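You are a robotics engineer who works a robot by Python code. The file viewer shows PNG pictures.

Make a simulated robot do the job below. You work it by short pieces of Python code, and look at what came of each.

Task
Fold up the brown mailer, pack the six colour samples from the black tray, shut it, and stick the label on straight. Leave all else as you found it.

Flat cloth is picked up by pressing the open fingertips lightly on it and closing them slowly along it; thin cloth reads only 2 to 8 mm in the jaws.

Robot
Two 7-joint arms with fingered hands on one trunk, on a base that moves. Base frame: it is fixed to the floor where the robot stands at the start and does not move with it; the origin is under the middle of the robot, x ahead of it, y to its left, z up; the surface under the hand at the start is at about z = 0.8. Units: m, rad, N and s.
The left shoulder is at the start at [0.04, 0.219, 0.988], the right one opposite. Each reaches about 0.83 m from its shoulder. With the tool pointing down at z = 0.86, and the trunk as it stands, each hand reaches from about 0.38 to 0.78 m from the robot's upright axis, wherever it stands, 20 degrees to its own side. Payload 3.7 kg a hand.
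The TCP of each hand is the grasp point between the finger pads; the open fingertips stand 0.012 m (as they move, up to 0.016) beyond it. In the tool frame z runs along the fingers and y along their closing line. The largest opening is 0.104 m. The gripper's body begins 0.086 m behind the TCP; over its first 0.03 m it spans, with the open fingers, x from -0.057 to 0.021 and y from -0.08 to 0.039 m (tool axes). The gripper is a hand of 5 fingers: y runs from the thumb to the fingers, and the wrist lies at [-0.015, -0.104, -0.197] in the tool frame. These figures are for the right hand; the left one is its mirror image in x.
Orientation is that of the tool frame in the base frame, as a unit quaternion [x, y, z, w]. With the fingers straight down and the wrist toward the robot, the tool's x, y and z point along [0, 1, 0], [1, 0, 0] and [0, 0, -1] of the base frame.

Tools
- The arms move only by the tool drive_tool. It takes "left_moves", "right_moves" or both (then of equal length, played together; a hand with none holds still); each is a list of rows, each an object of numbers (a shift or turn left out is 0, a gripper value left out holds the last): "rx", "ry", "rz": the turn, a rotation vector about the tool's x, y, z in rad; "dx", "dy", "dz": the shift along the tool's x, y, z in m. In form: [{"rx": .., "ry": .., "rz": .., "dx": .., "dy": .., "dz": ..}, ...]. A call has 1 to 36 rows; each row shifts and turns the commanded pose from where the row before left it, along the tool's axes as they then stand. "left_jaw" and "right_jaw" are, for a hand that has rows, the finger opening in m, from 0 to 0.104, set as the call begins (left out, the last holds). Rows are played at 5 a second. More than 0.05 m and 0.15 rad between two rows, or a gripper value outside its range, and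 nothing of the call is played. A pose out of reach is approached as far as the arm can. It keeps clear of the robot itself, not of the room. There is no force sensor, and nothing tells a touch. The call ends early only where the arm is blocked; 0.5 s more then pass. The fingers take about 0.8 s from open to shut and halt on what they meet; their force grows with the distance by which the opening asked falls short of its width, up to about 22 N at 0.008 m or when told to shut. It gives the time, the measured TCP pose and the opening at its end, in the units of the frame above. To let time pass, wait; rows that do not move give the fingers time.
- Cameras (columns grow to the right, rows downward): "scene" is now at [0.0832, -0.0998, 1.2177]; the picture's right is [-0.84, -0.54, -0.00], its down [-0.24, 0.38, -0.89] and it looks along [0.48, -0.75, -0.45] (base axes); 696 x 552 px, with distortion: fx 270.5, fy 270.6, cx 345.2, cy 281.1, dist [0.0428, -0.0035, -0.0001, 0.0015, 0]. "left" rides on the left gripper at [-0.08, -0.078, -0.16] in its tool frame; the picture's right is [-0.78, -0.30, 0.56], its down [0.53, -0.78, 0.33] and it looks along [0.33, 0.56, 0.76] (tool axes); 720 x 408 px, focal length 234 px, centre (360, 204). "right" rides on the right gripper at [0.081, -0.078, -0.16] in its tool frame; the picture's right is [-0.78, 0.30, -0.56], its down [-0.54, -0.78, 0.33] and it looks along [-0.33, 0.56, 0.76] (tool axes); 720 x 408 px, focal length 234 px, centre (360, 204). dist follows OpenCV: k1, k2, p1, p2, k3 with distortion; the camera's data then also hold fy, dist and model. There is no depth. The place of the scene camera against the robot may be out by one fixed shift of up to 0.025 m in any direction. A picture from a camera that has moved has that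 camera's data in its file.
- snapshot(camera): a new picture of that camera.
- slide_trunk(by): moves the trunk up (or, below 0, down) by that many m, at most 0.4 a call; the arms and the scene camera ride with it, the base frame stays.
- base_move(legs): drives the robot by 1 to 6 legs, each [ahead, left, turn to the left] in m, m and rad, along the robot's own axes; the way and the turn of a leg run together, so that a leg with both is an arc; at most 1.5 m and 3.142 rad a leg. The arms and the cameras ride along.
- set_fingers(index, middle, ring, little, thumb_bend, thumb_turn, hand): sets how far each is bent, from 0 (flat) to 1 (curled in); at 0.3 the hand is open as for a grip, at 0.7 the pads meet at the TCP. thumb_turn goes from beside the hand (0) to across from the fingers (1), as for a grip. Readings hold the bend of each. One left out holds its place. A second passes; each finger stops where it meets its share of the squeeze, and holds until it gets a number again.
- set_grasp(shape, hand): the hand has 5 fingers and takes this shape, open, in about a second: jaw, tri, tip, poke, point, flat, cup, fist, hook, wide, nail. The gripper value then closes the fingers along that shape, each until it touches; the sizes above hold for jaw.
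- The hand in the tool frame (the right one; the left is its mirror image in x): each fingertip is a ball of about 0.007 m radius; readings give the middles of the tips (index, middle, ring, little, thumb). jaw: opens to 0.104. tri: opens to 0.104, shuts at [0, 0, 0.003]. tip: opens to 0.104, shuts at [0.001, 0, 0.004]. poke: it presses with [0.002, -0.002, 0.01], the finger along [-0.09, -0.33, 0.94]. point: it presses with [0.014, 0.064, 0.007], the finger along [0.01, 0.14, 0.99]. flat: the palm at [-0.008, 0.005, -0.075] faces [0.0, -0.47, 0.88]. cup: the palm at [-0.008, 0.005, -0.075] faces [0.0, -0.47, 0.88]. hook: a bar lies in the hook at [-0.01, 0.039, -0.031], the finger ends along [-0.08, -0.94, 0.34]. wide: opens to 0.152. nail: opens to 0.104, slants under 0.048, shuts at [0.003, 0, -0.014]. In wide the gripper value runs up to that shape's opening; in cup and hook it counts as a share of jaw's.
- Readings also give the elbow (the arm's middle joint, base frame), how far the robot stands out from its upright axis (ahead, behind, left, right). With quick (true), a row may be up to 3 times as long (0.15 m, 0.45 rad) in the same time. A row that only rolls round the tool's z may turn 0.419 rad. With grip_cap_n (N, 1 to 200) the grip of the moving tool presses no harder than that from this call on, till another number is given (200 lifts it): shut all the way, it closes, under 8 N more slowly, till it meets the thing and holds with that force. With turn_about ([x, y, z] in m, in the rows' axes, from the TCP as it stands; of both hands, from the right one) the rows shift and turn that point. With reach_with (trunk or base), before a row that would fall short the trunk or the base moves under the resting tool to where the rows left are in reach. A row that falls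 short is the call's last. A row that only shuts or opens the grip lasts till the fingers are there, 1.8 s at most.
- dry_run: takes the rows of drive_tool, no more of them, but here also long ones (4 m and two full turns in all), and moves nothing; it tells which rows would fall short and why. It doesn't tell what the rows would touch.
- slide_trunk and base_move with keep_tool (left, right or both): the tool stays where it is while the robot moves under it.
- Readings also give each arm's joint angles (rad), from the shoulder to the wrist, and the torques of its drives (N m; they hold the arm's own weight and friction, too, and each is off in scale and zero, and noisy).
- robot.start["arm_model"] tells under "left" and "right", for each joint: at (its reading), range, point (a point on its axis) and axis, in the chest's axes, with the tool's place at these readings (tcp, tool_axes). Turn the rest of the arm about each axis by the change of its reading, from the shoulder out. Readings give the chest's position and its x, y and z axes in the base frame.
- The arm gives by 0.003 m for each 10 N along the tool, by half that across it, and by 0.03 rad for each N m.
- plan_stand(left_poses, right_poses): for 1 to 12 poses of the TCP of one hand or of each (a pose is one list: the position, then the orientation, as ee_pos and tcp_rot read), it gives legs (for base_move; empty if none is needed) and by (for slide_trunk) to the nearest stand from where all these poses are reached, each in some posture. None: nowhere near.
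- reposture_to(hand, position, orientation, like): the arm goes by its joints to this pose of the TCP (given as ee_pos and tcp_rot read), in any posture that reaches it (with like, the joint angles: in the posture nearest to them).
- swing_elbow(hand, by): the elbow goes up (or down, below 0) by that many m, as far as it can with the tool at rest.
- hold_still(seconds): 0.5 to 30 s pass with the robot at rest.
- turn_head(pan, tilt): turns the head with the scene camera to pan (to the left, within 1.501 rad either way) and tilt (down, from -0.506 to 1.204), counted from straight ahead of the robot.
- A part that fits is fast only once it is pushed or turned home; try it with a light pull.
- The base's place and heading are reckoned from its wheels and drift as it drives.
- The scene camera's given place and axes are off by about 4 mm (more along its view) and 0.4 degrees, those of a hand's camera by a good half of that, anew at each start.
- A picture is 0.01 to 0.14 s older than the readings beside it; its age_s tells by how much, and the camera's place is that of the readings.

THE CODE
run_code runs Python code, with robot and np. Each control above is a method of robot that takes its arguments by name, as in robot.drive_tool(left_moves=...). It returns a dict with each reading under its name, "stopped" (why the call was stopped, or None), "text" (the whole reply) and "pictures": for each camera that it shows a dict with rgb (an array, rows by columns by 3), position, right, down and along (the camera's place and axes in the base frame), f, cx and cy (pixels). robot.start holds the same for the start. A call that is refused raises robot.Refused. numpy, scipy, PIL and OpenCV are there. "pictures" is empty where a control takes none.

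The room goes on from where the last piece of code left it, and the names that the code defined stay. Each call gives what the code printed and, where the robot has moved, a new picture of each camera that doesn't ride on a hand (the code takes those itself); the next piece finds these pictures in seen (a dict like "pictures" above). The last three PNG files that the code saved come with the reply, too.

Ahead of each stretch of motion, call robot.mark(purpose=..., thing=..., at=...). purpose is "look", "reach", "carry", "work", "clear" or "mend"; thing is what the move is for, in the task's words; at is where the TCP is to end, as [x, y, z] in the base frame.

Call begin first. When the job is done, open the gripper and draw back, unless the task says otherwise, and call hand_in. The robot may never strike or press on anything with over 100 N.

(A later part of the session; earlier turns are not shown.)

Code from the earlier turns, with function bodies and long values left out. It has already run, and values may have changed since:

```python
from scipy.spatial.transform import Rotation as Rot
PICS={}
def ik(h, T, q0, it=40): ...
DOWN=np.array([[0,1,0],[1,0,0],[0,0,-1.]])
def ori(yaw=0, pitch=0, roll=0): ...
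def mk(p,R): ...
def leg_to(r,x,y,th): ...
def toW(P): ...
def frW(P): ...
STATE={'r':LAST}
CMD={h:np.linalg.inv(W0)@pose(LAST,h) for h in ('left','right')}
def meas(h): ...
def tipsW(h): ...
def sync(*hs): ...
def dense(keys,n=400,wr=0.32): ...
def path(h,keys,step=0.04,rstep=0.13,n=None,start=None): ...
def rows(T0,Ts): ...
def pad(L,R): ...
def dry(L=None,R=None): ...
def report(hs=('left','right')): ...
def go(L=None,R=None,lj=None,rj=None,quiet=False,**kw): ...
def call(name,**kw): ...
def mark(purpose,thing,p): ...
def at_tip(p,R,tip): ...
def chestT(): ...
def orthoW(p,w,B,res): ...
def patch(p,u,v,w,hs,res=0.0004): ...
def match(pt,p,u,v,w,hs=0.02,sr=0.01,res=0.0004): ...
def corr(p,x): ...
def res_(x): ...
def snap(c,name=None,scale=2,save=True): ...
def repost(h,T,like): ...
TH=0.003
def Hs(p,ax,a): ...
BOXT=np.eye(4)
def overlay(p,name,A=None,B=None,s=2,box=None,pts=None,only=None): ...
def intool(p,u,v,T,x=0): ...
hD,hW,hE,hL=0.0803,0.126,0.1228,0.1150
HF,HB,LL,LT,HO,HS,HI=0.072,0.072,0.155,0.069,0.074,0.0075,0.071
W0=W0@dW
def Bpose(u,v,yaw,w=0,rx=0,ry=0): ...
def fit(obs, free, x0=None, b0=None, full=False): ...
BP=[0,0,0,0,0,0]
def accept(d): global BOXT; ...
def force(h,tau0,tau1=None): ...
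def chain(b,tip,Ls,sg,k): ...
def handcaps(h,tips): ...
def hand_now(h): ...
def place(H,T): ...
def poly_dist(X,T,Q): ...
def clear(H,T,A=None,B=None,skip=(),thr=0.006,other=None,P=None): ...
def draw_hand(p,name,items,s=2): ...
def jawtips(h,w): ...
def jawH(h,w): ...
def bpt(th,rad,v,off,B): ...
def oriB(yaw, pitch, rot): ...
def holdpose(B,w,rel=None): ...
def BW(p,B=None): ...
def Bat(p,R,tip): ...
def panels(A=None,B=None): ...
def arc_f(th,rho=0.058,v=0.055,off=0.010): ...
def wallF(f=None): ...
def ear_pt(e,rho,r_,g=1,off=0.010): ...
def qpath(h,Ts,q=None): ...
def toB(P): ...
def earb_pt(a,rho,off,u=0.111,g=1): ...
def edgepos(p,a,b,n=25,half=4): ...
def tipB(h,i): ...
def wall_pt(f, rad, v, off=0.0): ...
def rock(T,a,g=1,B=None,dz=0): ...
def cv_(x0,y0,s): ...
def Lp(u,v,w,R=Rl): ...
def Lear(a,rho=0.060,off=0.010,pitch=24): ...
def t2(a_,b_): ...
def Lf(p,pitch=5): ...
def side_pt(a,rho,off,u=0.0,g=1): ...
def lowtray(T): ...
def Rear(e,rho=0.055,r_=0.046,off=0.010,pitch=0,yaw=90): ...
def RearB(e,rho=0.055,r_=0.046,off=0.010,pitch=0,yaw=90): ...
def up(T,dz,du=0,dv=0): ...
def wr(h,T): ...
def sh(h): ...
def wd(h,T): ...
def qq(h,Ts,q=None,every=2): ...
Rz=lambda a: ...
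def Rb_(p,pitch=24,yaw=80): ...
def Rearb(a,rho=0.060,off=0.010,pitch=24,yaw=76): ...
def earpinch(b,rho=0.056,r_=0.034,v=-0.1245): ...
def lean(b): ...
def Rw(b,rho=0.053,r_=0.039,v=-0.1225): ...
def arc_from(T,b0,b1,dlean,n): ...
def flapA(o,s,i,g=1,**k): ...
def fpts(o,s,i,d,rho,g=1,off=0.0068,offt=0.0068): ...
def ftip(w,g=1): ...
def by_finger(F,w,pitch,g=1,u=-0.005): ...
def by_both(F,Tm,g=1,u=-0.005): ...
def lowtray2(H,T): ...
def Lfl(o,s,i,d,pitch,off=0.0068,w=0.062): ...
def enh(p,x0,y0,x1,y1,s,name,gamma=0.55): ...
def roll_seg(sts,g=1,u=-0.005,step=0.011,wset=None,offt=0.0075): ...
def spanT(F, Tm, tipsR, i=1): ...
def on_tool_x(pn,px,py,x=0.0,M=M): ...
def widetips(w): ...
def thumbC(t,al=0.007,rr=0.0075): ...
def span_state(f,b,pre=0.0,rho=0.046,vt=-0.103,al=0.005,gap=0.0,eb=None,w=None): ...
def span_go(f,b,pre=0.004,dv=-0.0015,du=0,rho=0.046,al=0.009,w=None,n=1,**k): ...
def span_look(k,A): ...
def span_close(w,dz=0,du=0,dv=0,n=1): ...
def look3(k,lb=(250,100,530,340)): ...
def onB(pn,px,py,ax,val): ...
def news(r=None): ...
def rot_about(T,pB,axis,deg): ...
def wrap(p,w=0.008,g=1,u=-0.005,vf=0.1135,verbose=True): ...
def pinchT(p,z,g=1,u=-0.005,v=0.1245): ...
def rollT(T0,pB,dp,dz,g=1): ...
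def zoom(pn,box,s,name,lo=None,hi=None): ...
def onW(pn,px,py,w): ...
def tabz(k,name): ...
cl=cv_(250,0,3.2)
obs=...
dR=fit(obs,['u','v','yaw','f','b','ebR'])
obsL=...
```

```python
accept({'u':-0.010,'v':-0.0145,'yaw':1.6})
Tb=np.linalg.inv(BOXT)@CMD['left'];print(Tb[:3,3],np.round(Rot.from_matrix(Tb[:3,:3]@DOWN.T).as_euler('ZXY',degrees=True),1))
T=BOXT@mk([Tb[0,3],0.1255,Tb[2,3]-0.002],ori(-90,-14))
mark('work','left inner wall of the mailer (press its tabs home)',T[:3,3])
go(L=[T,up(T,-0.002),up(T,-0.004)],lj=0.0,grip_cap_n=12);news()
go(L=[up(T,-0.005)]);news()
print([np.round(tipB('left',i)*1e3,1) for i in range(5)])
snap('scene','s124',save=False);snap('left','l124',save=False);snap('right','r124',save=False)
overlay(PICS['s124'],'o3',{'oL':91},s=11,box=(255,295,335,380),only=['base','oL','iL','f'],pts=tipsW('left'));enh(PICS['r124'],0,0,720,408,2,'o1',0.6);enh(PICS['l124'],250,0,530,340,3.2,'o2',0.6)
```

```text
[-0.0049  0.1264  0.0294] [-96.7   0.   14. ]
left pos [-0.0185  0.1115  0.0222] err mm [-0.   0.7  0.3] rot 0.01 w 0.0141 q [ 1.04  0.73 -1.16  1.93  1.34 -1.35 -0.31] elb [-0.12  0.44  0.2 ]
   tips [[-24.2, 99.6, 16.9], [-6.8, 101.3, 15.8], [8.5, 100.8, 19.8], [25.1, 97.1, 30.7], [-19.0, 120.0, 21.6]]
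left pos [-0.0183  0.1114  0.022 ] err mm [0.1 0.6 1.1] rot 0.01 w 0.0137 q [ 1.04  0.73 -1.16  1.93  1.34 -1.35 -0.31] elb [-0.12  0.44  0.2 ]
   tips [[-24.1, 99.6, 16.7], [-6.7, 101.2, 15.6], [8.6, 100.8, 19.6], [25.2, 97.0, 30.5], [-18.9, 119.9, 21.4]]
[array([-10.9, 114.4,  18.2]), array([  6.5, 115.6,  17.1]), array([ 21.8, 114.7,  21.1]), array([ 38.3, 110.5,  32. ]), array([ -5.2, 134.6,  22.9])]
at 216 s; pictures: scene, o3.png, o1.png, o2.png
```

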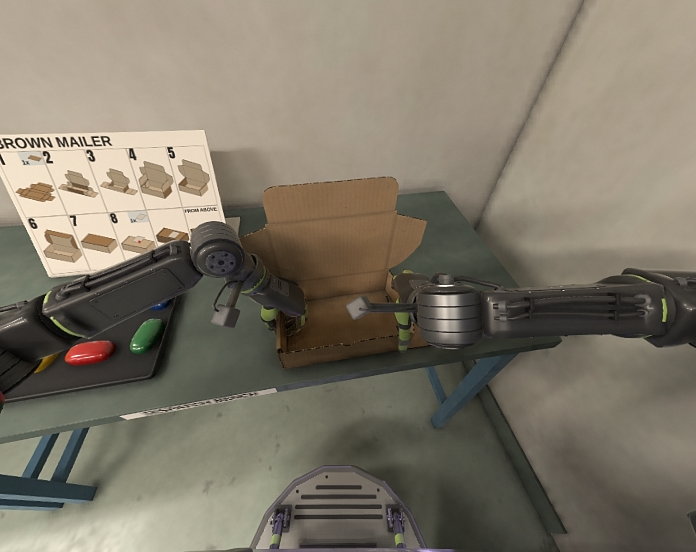

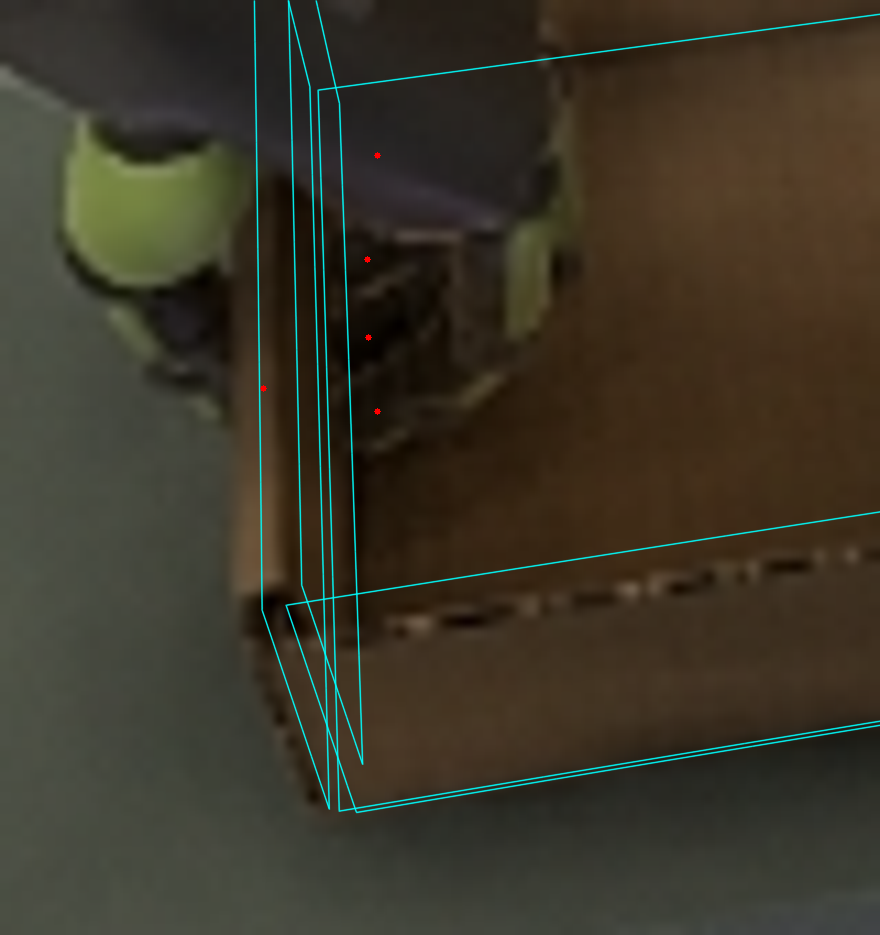

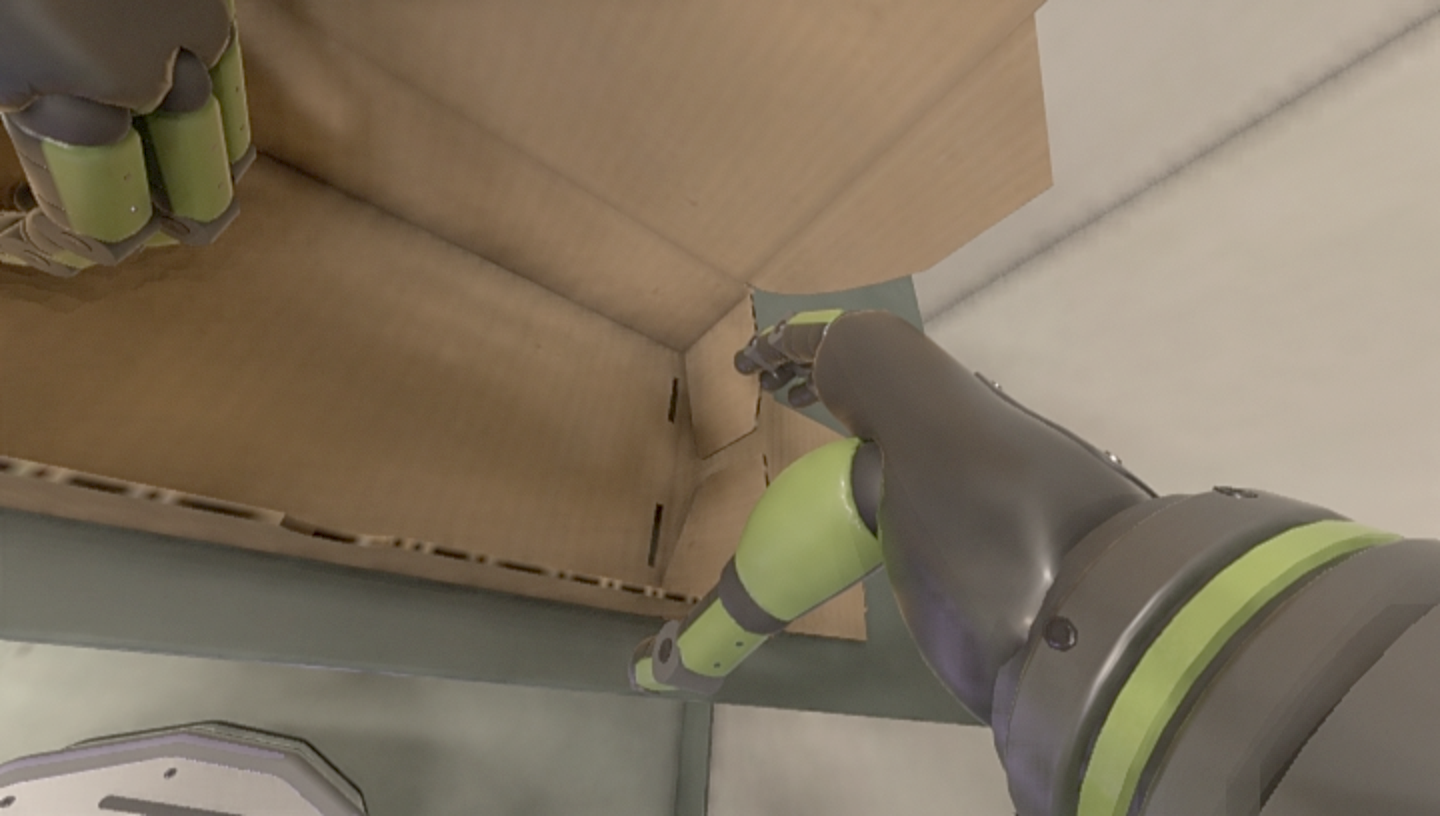

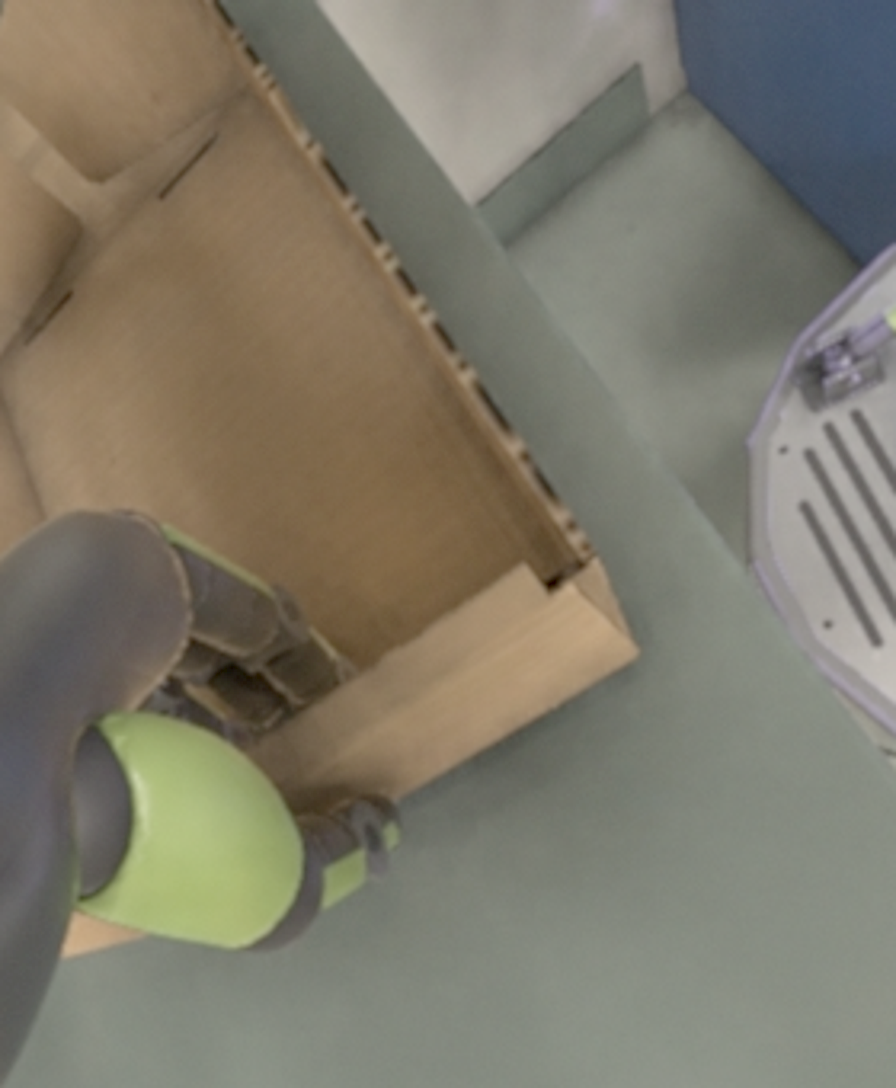

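```python
obs=[('r124','base',(0.0585,-0.1203,TH),676,378),('r124','base',(0.0265,-0.1203,TH),671,422),('r124','base',(-0.0265,-0.1203,TH),659,505),('r124','base',(-0.0585,-0.1203,TH),652,566),
('r124','f',((-hD-HF,-hE),(-hD-HF,hE)),0,463),('r124','f',((-hD-HF,-hE),(-hD-HF,hE)),660,593),
('r124','f',((-hD,-hE,0),(-hD,hE,0)),0,506),('r124','f',((-hD,-hE,0),(-hD,hE,0)),620,613),
('r124','base',((hD,-hE,TH),(hD,hE,TH)),262,153),('r124','base',((hD,-hE,TH),(hD,hE,TH)),680,350),
('r124','lid',(hD+HB,-hL),747,286),('r124','wR',(hD+HB+0.126,-(hL+0.064),TH),1053,185),('r124','ebR',(hD+0.054,-(hE+0.075)),755,430),('r124','ebR',(hD+0.003,-(hE+0.075)),702,458)]
dR=fit(obs,['u','v','yaw','f','b','ebR']);accept(dR)
print([np.round(tipB('left',i)*1e3,1) for i in range(5)],[np.round(tipB('right',i)*1e3,1) for i in (1,4)])
def campred(h,T,pts):
    p=PICS[[k for k in PICS if k[0]==h[0]][-1]]
    M=CAMM[h];C=T@M;X=(np.array(pts)-C[:3,3])@C[:3,:3];return np.round(np.c_[X[:,0]/X[:,2]*p['f']+p['cx'],X[:,1]/X[:,2]*p['f']+p['cy'],X[:,2]*100])
def camM(h,pn):
    p=PICS[pn];C=np.linalg.inv(W0)@mk(p['position'],np.c_[p['right'],p['down'],p['along']]);return np.linalg.inv(meas(h))@C
CAMM={'right':camM('right','r124'),'left':camM('left','l124')};print(CAMM['right'].round(3))
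Bp=lambda p:(BOXT@np.r_[p,1])[:3]
tabs=[Bp([u,0.119,0.003]) for u in (-0.0585,-0.0265,0.0265,0.0585)]
Tv=BOXT@mk([-0.035,-0.065,0.10],ori(2,8));print(campred('right',Tv,tabs))
S0=jawtips('right',0)
Tpr=Bat([-0.058,0.1225,0.087],ori(0,30),S0[4]);print(campred('right',Tpr,tabs),(np.linalg.inv(BOXT)@Tpr)[:3,3])
HLn=(hand_now('left'),meas('left'))
P1=path('right',[up(CMD['right'],0.022),Tv],step=0.025);P2=path('right',[BOXT@mk([-0.075,0.05,0.115],ori(0,24)),up(Tpr,0.012),up(Tpr,0.004)],step=0.035,start=Tv)
for T in P1:print(clear(handcaps('right',widetips(0.128)),T,other=HLn))
for T in P2:print((np.linalg.inv(BOXT)@T)[:3,3].round(3),clear(handcaps('right',S0),T,other=HLn))
dry(R=P1+P2);qq('right',P1+P2)
```

```text
{'u': -0.0069, 'v': -0.0113, 'yaw': 1.6295, 'f': 86.5828, 'b': 92.5338, 'ebR': 75.5316} res [ 1.  -0.6  0.6 -1.   0.8 -0.1  0.1  0.1 -0.4  0.4  1.6  1.4 -2.6 -0.3
 -2.  -2.1  1.7 -0.5  0.3  0.3 -0.4  0.9]
[array([-14. , 111.3,  18.2]), array([  3.4, 112.5,  17.1]), array([ 18.7, 111.6,  21.1]), array([ 35.2, 107.4,  32. ]), array([ -8.3, 131.5,  22.9])] [array([  21.1, -136.7,   73.9]), array([-107.1,  -96.5,   61. ])]
[[-0.774 -0.538 -0.335  0.08 ]
 [ 0.3   -0.776  0.554 -0.078]
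 [-0.558  0.328  0.762 -0.16 ]
 [ 0.     0.     0.     1.   ]]
[[ 96. 191.  18.]
 [133. 167.  21.]
 [179. 136.  24.]
 [200. 122.  26.]]
[[299. 310.  22.]
 [305. 283.  25.]
 [313. 250.  30.]
 [316. 234.  32.]] [-0.0526  0.1225  0.0936]
{}
{}
{}
{}
[-0.051 -0.04   0.106] {}
[-0.064 -0.014  0.111] {}
[-0.072  0.015  0.114] {}
[-0.075  0.045  0.115] {}
[-0.07   0.075  0.114] {}
[-0.06   0.104  0.112] {'i1-other.palm': 13}
[-0.053  0.123  0.098] {'t2-oL': 6, 't2-sL': 6, 't2-iL': 6, 'm1-other.palm': 4}
every row is in reach
right fingertips at the last pose, as now bent (base frame): [[0.401, -0.447, 0.936], [0.4, -0.464, 0.936], [0.394, -0.479, 0.938], [0.378, -0.492, 0.954], [0.288, -0.427, 0.87]]
0 [-0.044 -0.124  0.078] wd 0.272 [ 1.43  0.78 -1.63  2.36  0.66 -1.58  1.64]  margin 0.16
2 [-0.042 -0.095  0.097] wd 0.268 [ 1.47  0.75 -1.61  2.37  0.68 -1.51  1.55]  margin 0.14
4 [-0.057 -0.053  0.105] wd 0.248 [ 1.45  0.63 -1.64  2.44  0.55 -1.59  1.61]  margin 0.07
6 [-0.08   0.002  0.112] wd 0.239 [ 1.42  0.36 -1.7   2.48  0.38 -1.88  1.78]  margin 0.04
8 [-0.079  0.062  0.113] wd 0.274 [ 1.45  0.08 -1.8   2.35  0.32 -2.01  1.92]  margin 0.0
10 [-0.063  0.11   0.096] wd 0.323 [ 1.44 -0.07 -1.87  2.16  0.25 -1.98  1.96]  margin 0.03
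at 216 s; pictures: scene
```

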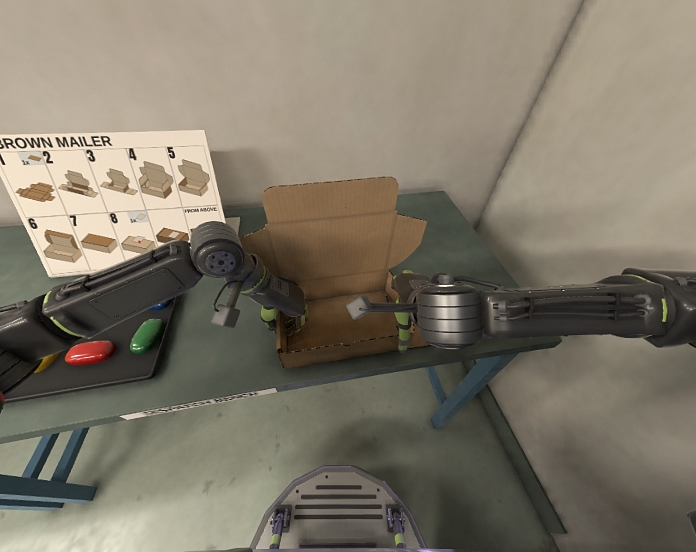

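```python
T,w,x,F=span_state(86.6,92.5,pre=-0.004,rho=0.038,al=0.012,gap=0.002);print(w,x,F)
T1=up(T,-0.002,0.001,0.002)
mark('mend','front wall and back ear of the mailer (span them again)',T1[:3,3])
go(R=path('right',[up(CMD['right'],0.007,0.005,0),T1],step=0.01),rj=w);news()
print([np.round(tipB('right',i)*1e3,1) for i in range(5)])
span_look(125,None)
```

```text
0.1331459760251815 [-8.5516  4.6041] [ 0.0407 -0.1337  0.0799]
right pos [-0.0335 -0.1218  0.0689] err mm [-0.8  0.3  3.4] rot 0.012 w 0.1337 q [ 1.42  0.78 -1.66  2.32  0.63 -1.49  1.59] elb [-0.23 -0.4   0.28]
   tips [[39.4, -125.4, 81.5], [37.6, -142.6, 79.8], [34.8, -159.8, 84.6], [27.5, -172.7, 103.1], [-106.5, -112.1, 69.9]]
[array([  43. , -115.3,   83. ]), array([  40.8, -132.5,   81.3]), array([  37.5, -149.6,   86.1]), array([  29.8, -162.4,  104.6]), array([-102.4,  -97.9,   71.4])]
at 216 s; pictures: scene, o1.png, o2.png, o3.png
```

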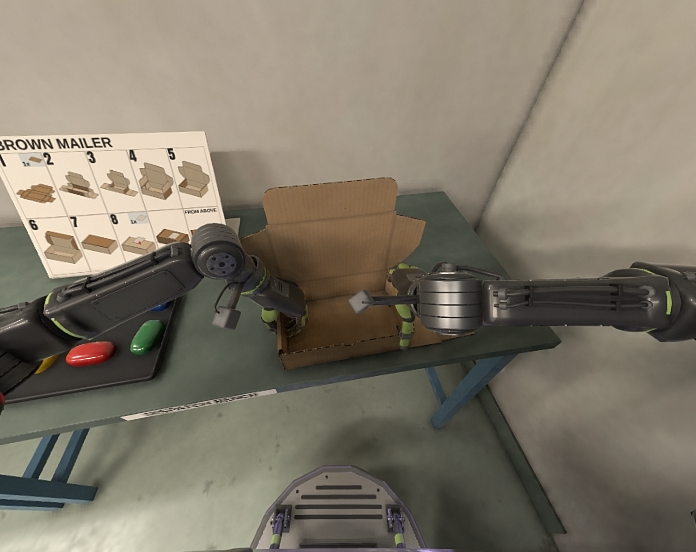

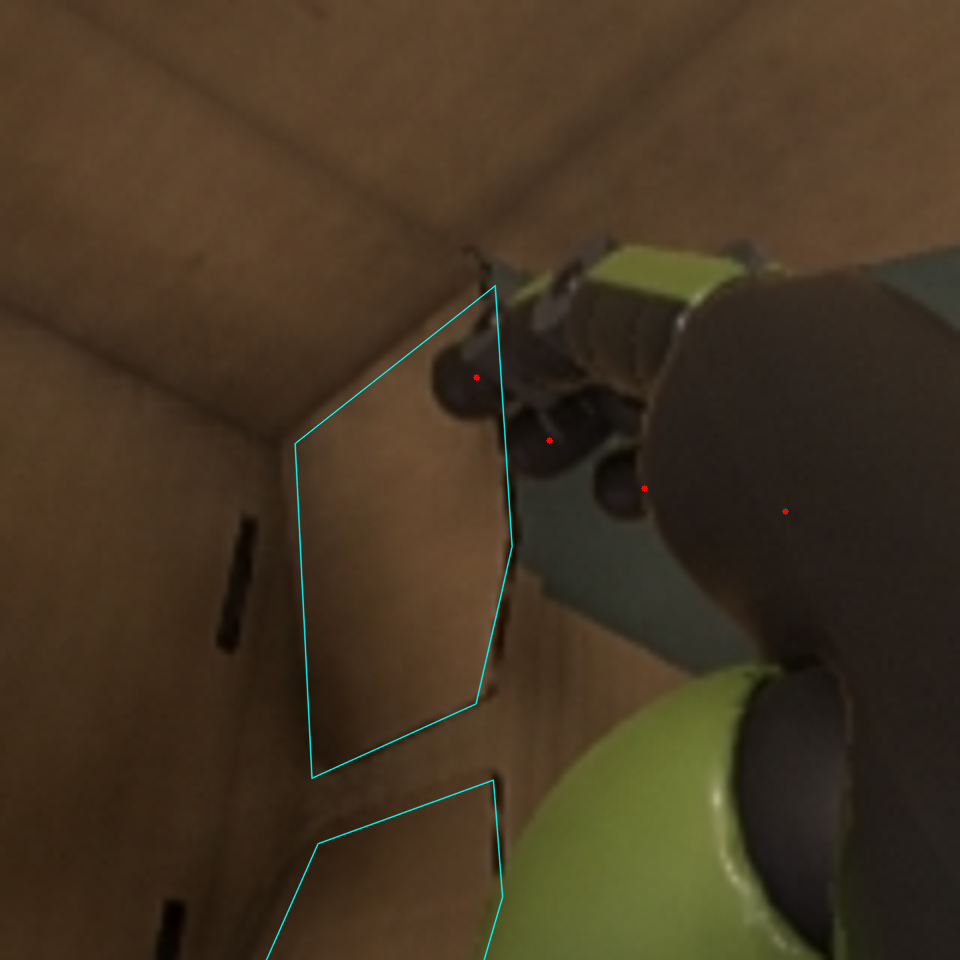

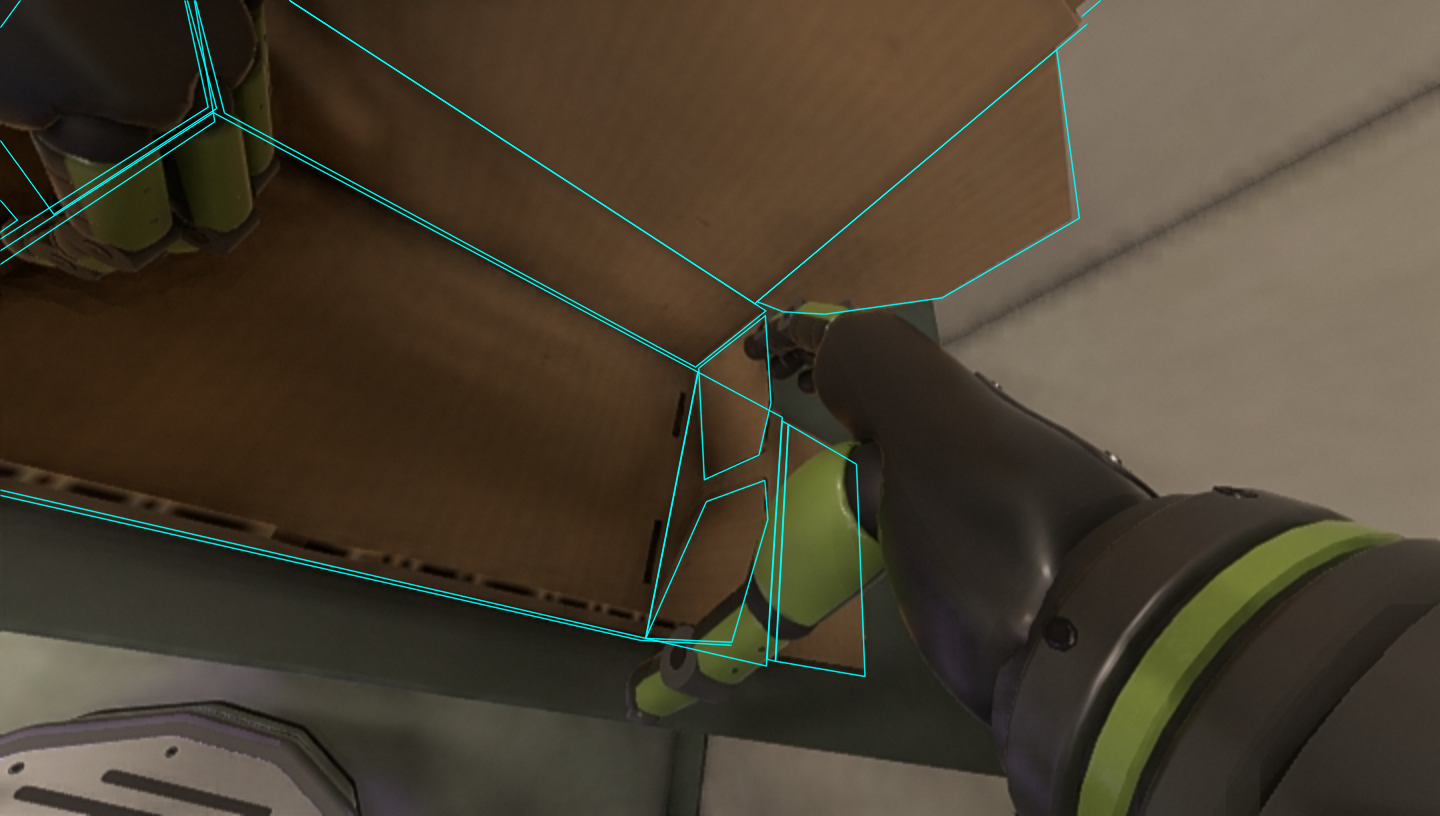

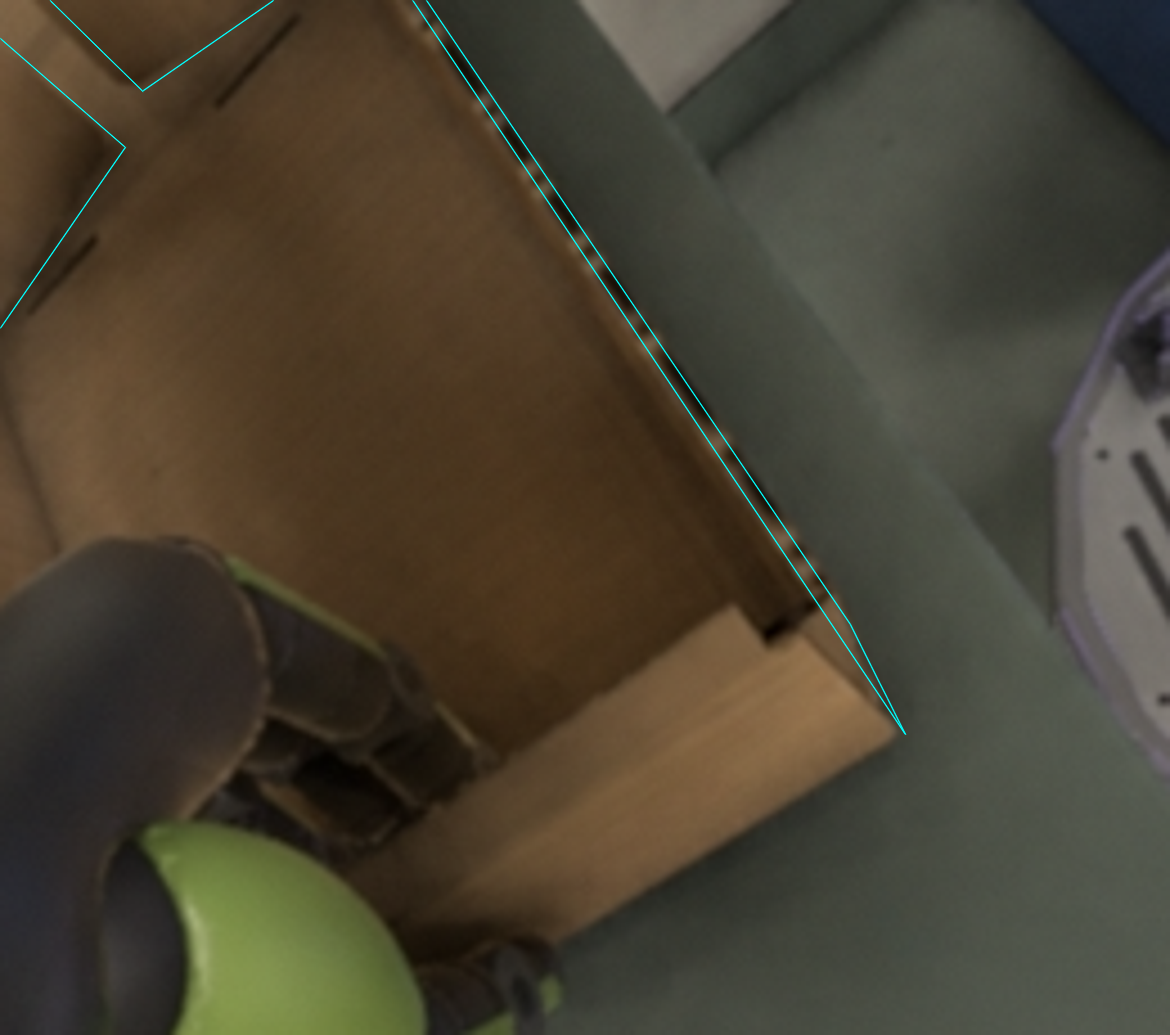

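```python
span_close(0.1331,dz=-0.010,du=0.002,dv=-0.001,n=2)
span_close(0.100,dz=0.002,n=2);news()
go(L=[up(CMD['left'],0.002)],lj=0.019);news()
print([np.round(tipB('left',i)*1e3,1) for i in range(5)],[np.round(tipB('right',i)*1e3,1) for i in (1,4)],STATE['r']['right_gripper_width'])
snap('scene','s126',save=False);snap('left','l126',save=False);snap('right','r126',save=False)
overlay(PICS['s126'],'o3',{'oL':91},s=11,box=(255,295,335,380),only=['base','oL','iL','f'],pts=tipsW('left'));enh(PICS['r126'],0,0,720,408,2,'o1',0.6);enh(PICS['l126'],250,0,530,340,3.2,'o2',0.6)
```

```text
w 0.1331 0.1339 err [-2.3 -1.3  6.3] mid [  42.1 -133.8   76.9] th [-102.1 -100.9   63.2]
    [[6.1, 73.5, -6.5], [-10.2, 74.9, -6.3], [-28.6, 73.8, -9.6], [-42.4, 69.8, -28.6], [0.0, -73.3, -7.1]]
w 0.1 0.1183 err [-0.9  0.5  8. ] mid [  40.1 -132.    76.4] th [ -90.5 -101.1   62.1]
    [[6.2, 49.7, 5.3], [-11.0, 71.1, -2.0], [-26.7, 59.1, -0.1], [-43.1, 56.5, -17.6], [-0.1, -63.4, -1.7]]
left pos [-0.017  0.111  0.021] err mm [ 1.4  0.1 -1.9] rot 0.011 w 0.0187 q [ 1.03  0.73 -1.16  1.93  1.33 -1.34 -0.31] elb [-0.12  0.43  0.2 ]
   tips [[-22.7, 95.4, 13.9], [-5.1, 96.7, 14.8], [10.9, 98.2, 19.5], [25.9, 94.2, 28.7], [-17.4, 122.3, 21.8]]
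[array([-12.8, 107.1,  15.4]), array([  4.8, 107.9,  16.3]), array([ 20.9, 108.9,  21. ]), array([ 35.8, 104.5,  30.2]), array([ -6.7, 133.8,  23.3])] [array([  27.4, -131.2,   61.2]), array([ -86.3, -100. ,   54.8])] 0.1036
at 219 s; pictures: scene, o3.png, o1.png, o2.png
```

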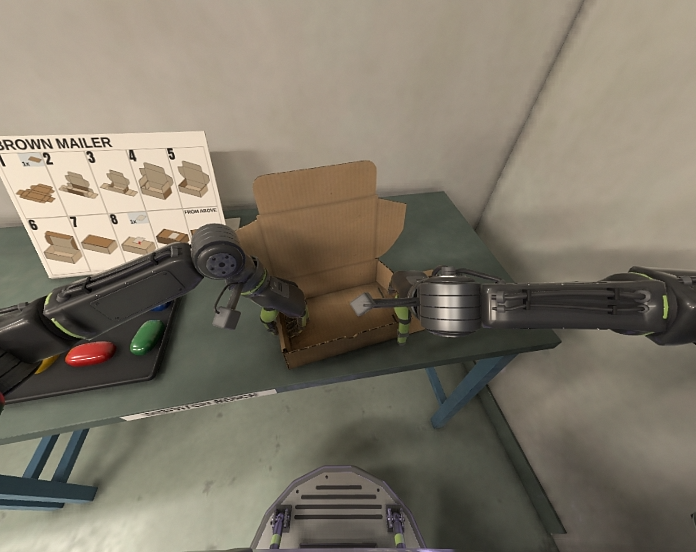

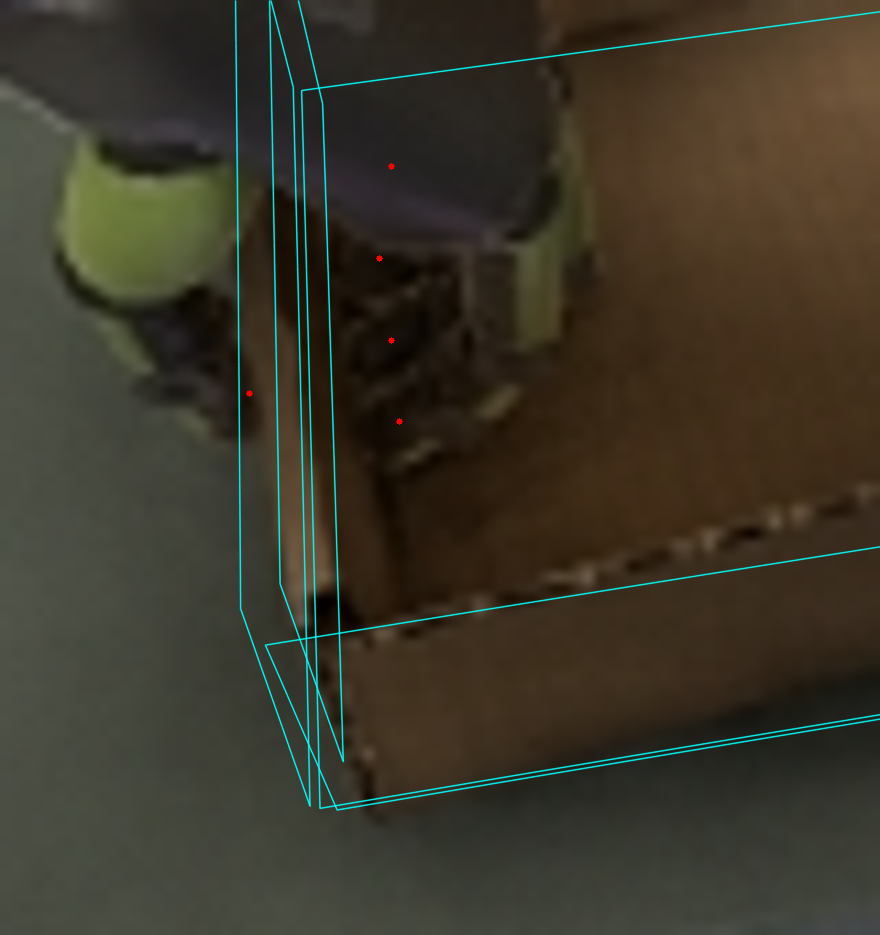

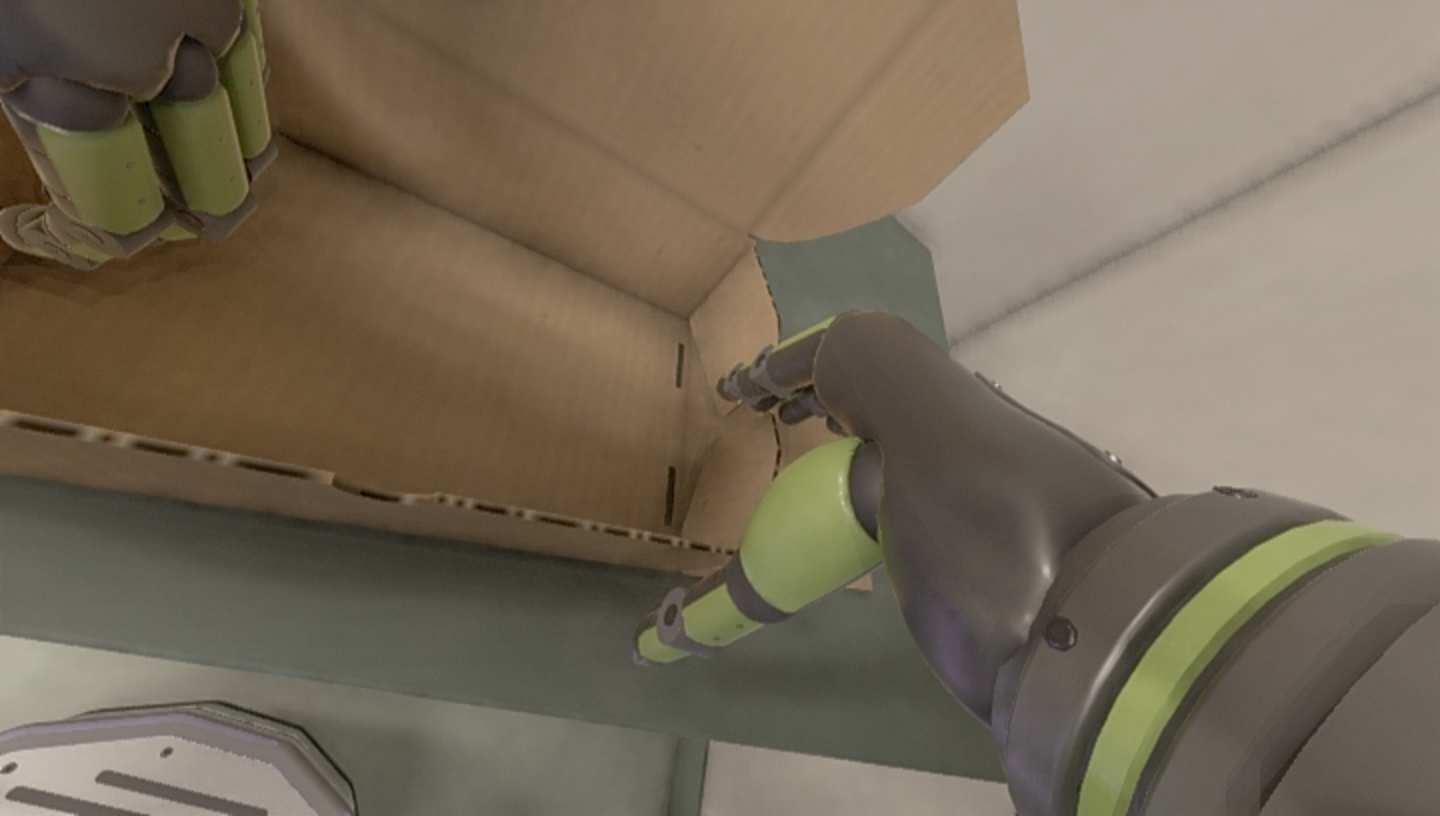

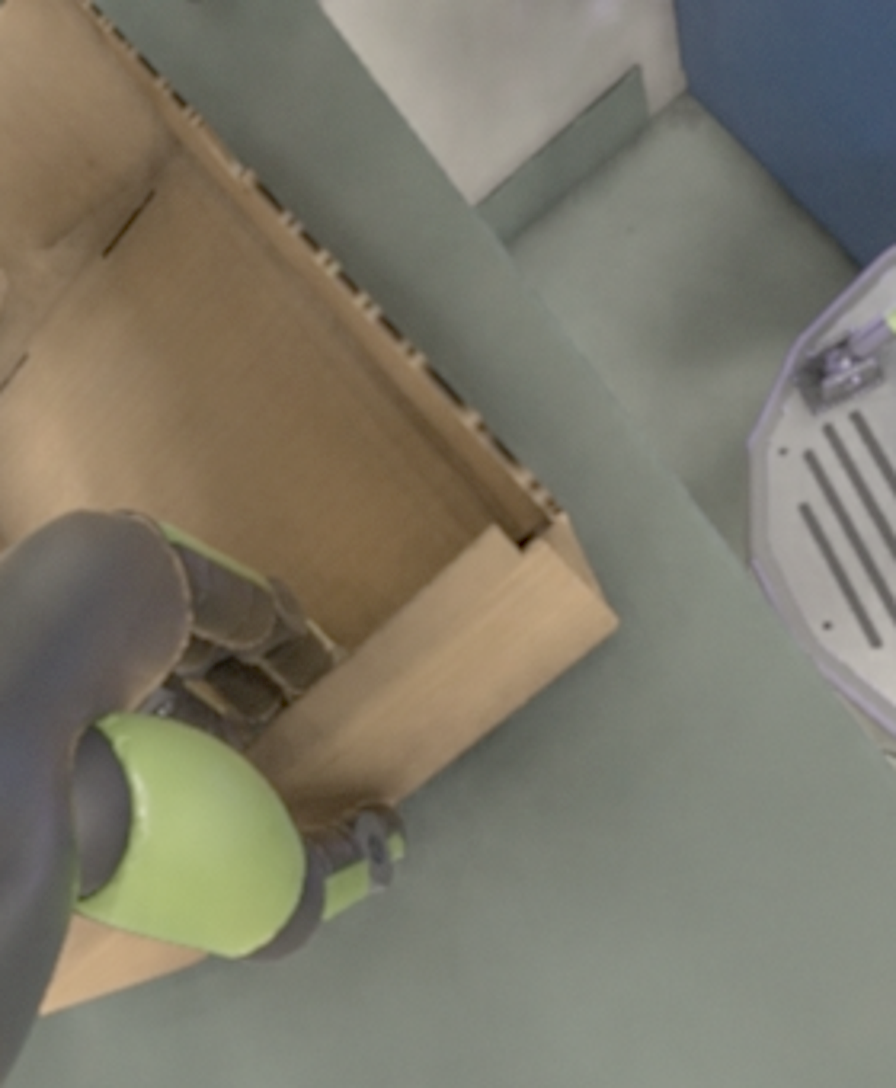

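```python
obs=[('r126','base',(0.0585,-0.1203,TH),681,344),('r126','base',(0.0265,-0.1203,TH),679,387),('r126','base',(-0.0265,-0.1203,TH),672,467),('r126','base',(-0.0585,-0.1203,TH),668,525),
('r126','f',((-hD-HF,-hE),(-hD-HF,hE)),0,416),('r126','f',((-hD-HF,-hE),(-hD-HF,hE)),720,548),
('r126','f',((-hD,-hE,0),(-hD,hE,0)),0,474),('r126','f',((-hD,-hE,0),(-hD,hE,0)),690,574),
('r126','base',((hD,-hE,TH),(hD,hE,TH)),285,135),('r126','base',((hD,-hE,TH),(hD,hE,TH)),686,316),
('r126','lid',(hD+HB,-hL),749,234),('r126','wR',(hD+HB+0.126,-(hL+0.064),TH),1029,98)]
dR=fit(obs,['u','v','yaw','f','b']);accept(dR)
obsL=[('l126','oL',(-hD,hW,0),*cl(620,622)),('l126','oL',(-hD,hW+HO,0),*cl(545,535)),('l126','oL',((-hD,hW,0),(hD,hW,0)),*cl(398,803)),('l126','oL',(hD,hW+HO,0),*cl(40,1015)),
('l126','base',(0.0265,-0.1203,TH),*cl(27,355)),('l126','base',(-0.0265,-0.1203,TH),*cl(105,256)),('l126','base',(-0.0585,-0.1203,TH),*cl(155,192))]
dL=fit(obsL,['u','v','yaw','oL'])
print([np.round(tipB('left',i)*1e3,1) for i in range(5)],[np.round(tipB('right',i)*1e3,1) for i in range(5)])
overlay(PICS['s126'],'o1',{'oL':91},s=11,box=(255,295,335,380),only=['base','oL','iL','f'],pts=tipsW('left'))
zoom('s126',(270,305,320,375),13,'o2');zoom('r126',(0,80,100,180),9,'o3')
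```

```text
{'u': 0.0095, 'v': -0.0075, 'yaw': 9.203, 'f': 86.3079, 'b': 83.8626} res [ 1.1 -0.5  0.4 -0.9  0.8 -0.1  0.5 -0.2 -0.6  0.7  1.   2.  -1.6  0.5
 -1.9 -1.2  1.4 -0.8]
{'u': 0.0065, 'v': -0.0122, 'yaw': 10.2983, 'oL': 90.7813} res [  3.4  -2.7   3.8  -3.2   0.6 -14.9   5.2  -0.6  -0.1  -1.   -0.6  -1.
  -1.2]
[array([-15.3, 106.7,  15.4]), array([  2.3, 105.1,  16.3]), array([ 18.3, 104.1,  21. ]), array([32.5, 97.7, 30.2]), array([ -5.8, 132.3,  23.3])] [array([  -7.4, -115.7,   59.5]), array([  -6.9, -134.8,   61.2]), array([ -11.4, -149.2,   65.4]), array([ -20.3, -164. ,   83.3]), array([-115.5,  -88.9,   54.8])]
at 219 s; pictures: o1.png, o2.png, o3.png
```

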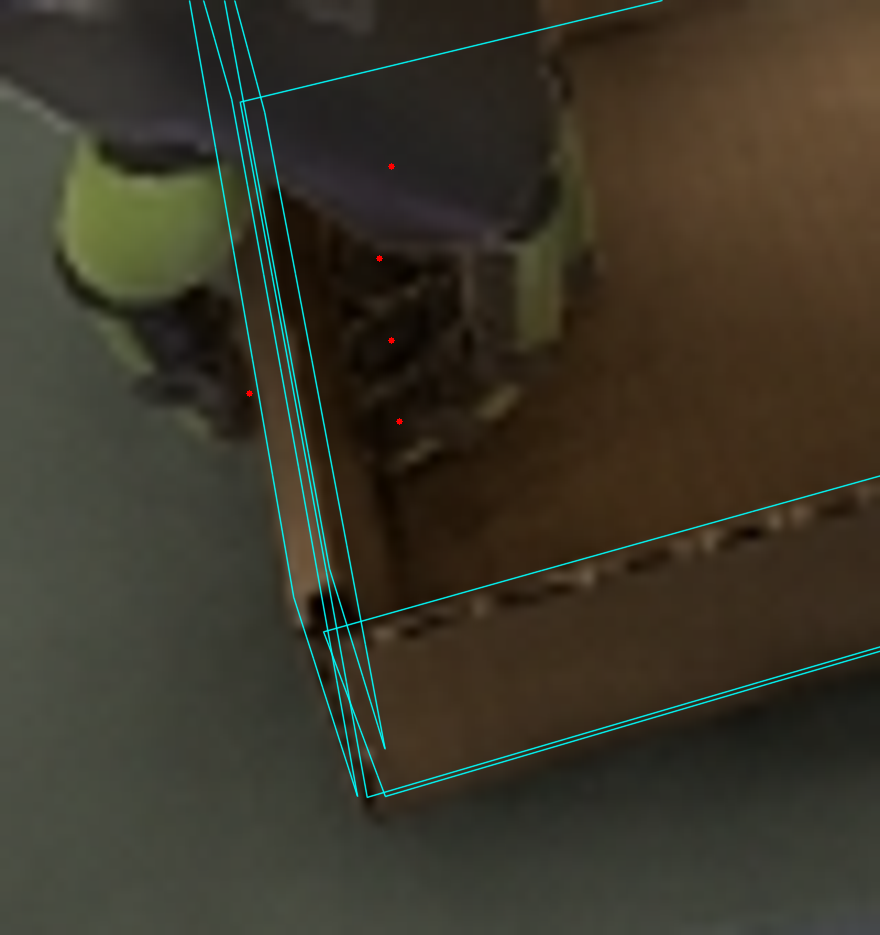

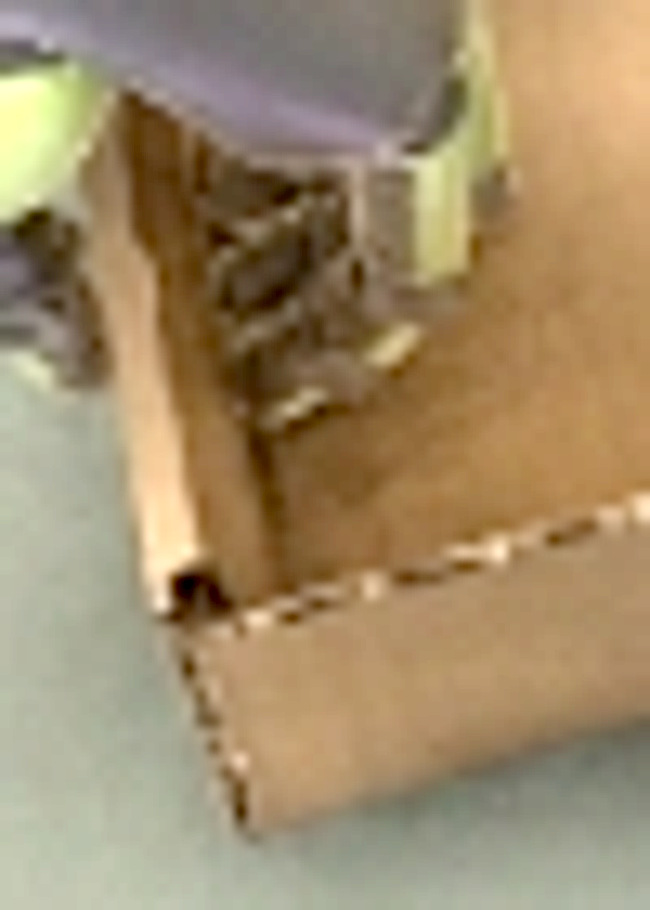

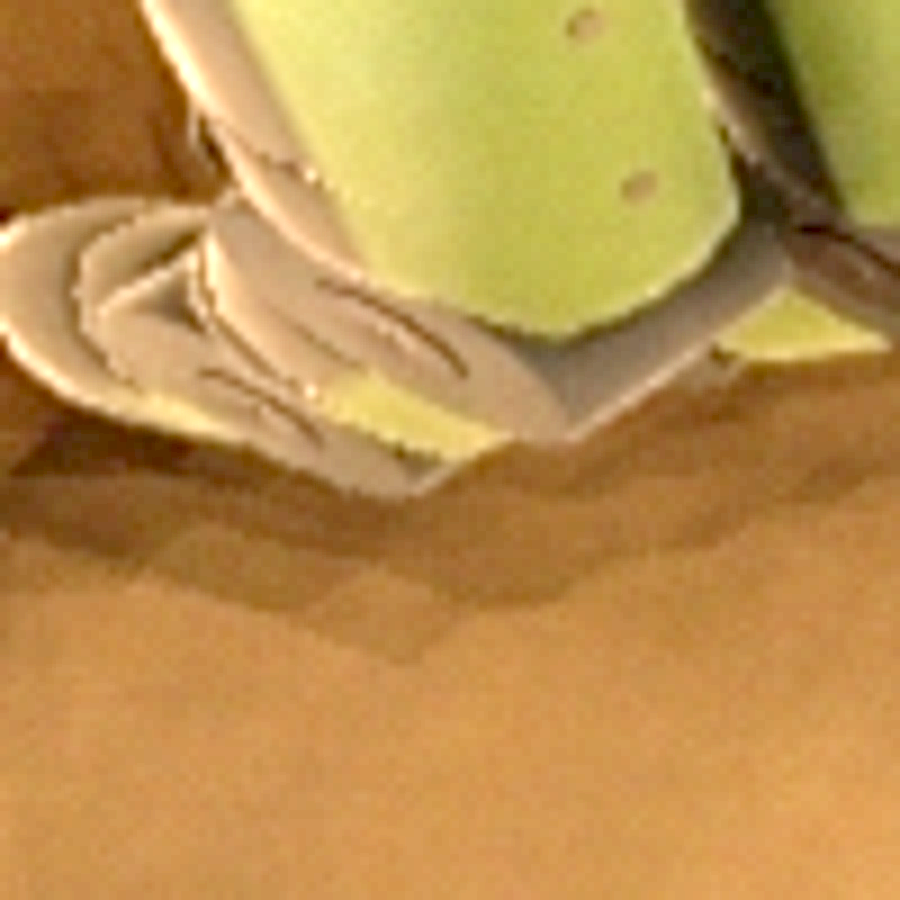

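```python
accept({'ebR':73});BR=list(BP)
BL_=Bpose(0.0075,-0.0108,9.8,-0.0015)
TL=BL_@mk([-0.004,0.1215,0.030],ori(-90,-3))
T,w,x,F=span_state(86.3,83.9,pre=-0.004,rho=0.041,al=0.012,gap=0.002);print(w,x,F)
T1=up(T,-0.002,0.001,0.001)
mark('mend','front wall and back ear of the mailer (span them again)',T1[:3,3])
R1=path('right',[up(CMD['right'],0.024,0.008,0)],n=2)
go(L=path('left',[TL],n=3),R=R1,quiet=True)
go(R=path('right',[up(T1,0.003,-0.004),T1],step=0.012),rj=w);news()
report(['left'])
print([np.round(tipB('right',i)*1e3,1) for i in range(5)],[np.round(tipB('left',i)*1e3,1) for i in range(5)])
span_look(127,None)
```

```text
0.144198212255176 [-8.8844  5.5013] [ 0.0497 -0.1362  0.0851]
right pos [ 0.0026 -0.1239  0.065 ] err mm [-0.8 -1.7  1.1] rot 0.011 w 0.1432 q [ 1.41  0.8  -1.64  2.2   0.64 -1.31  1.4 ] elb [-0.23 -0.41  0.28]
   tips [[79.1, -118.7, 82.6], [80.3, -134.1, 82.4], [80.8, -152.2, 85.6], [74.1, -169.2, 106.3], [-77.8, -123.1, 69.0]]
left pos [-0.0166  0.1062  0.0273] err mm [ 0.5 -2.  -1.2] rot 0.008 w 0.0204 q [ 0.93  0.84 -1.07  2.    1.33 -1.14 -0.24] elb [-0.15  0.46  0.19]
   tips [[-20.1, 88.9, 25.1], [-2.9, 93.0, 23.1], [12.6, 97.0, 27.4], [27.9, 97.3, 38.2], [-18.5, 116.7, 26.7]]
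[array([  50.9, -121. ,   84.1]), array([  49.7, -136.4,   83.9]), array([  47.3, -154.3,   87.1]), array([  37.9, -170. ,  107.8]), array([-104.6, -100.2,   70.5])] [array([-13.8,  99.9,  26.6]), array([  3.9, 101.1,  24.6]), array([ 19.8, 102.6,  28.9]), array([ 35. , 100.5,  39.7]), array([ -7.8, 127. ,  28.2])]
at 221 s; pictures: scene, o1.png, o2.png, o3.png
```

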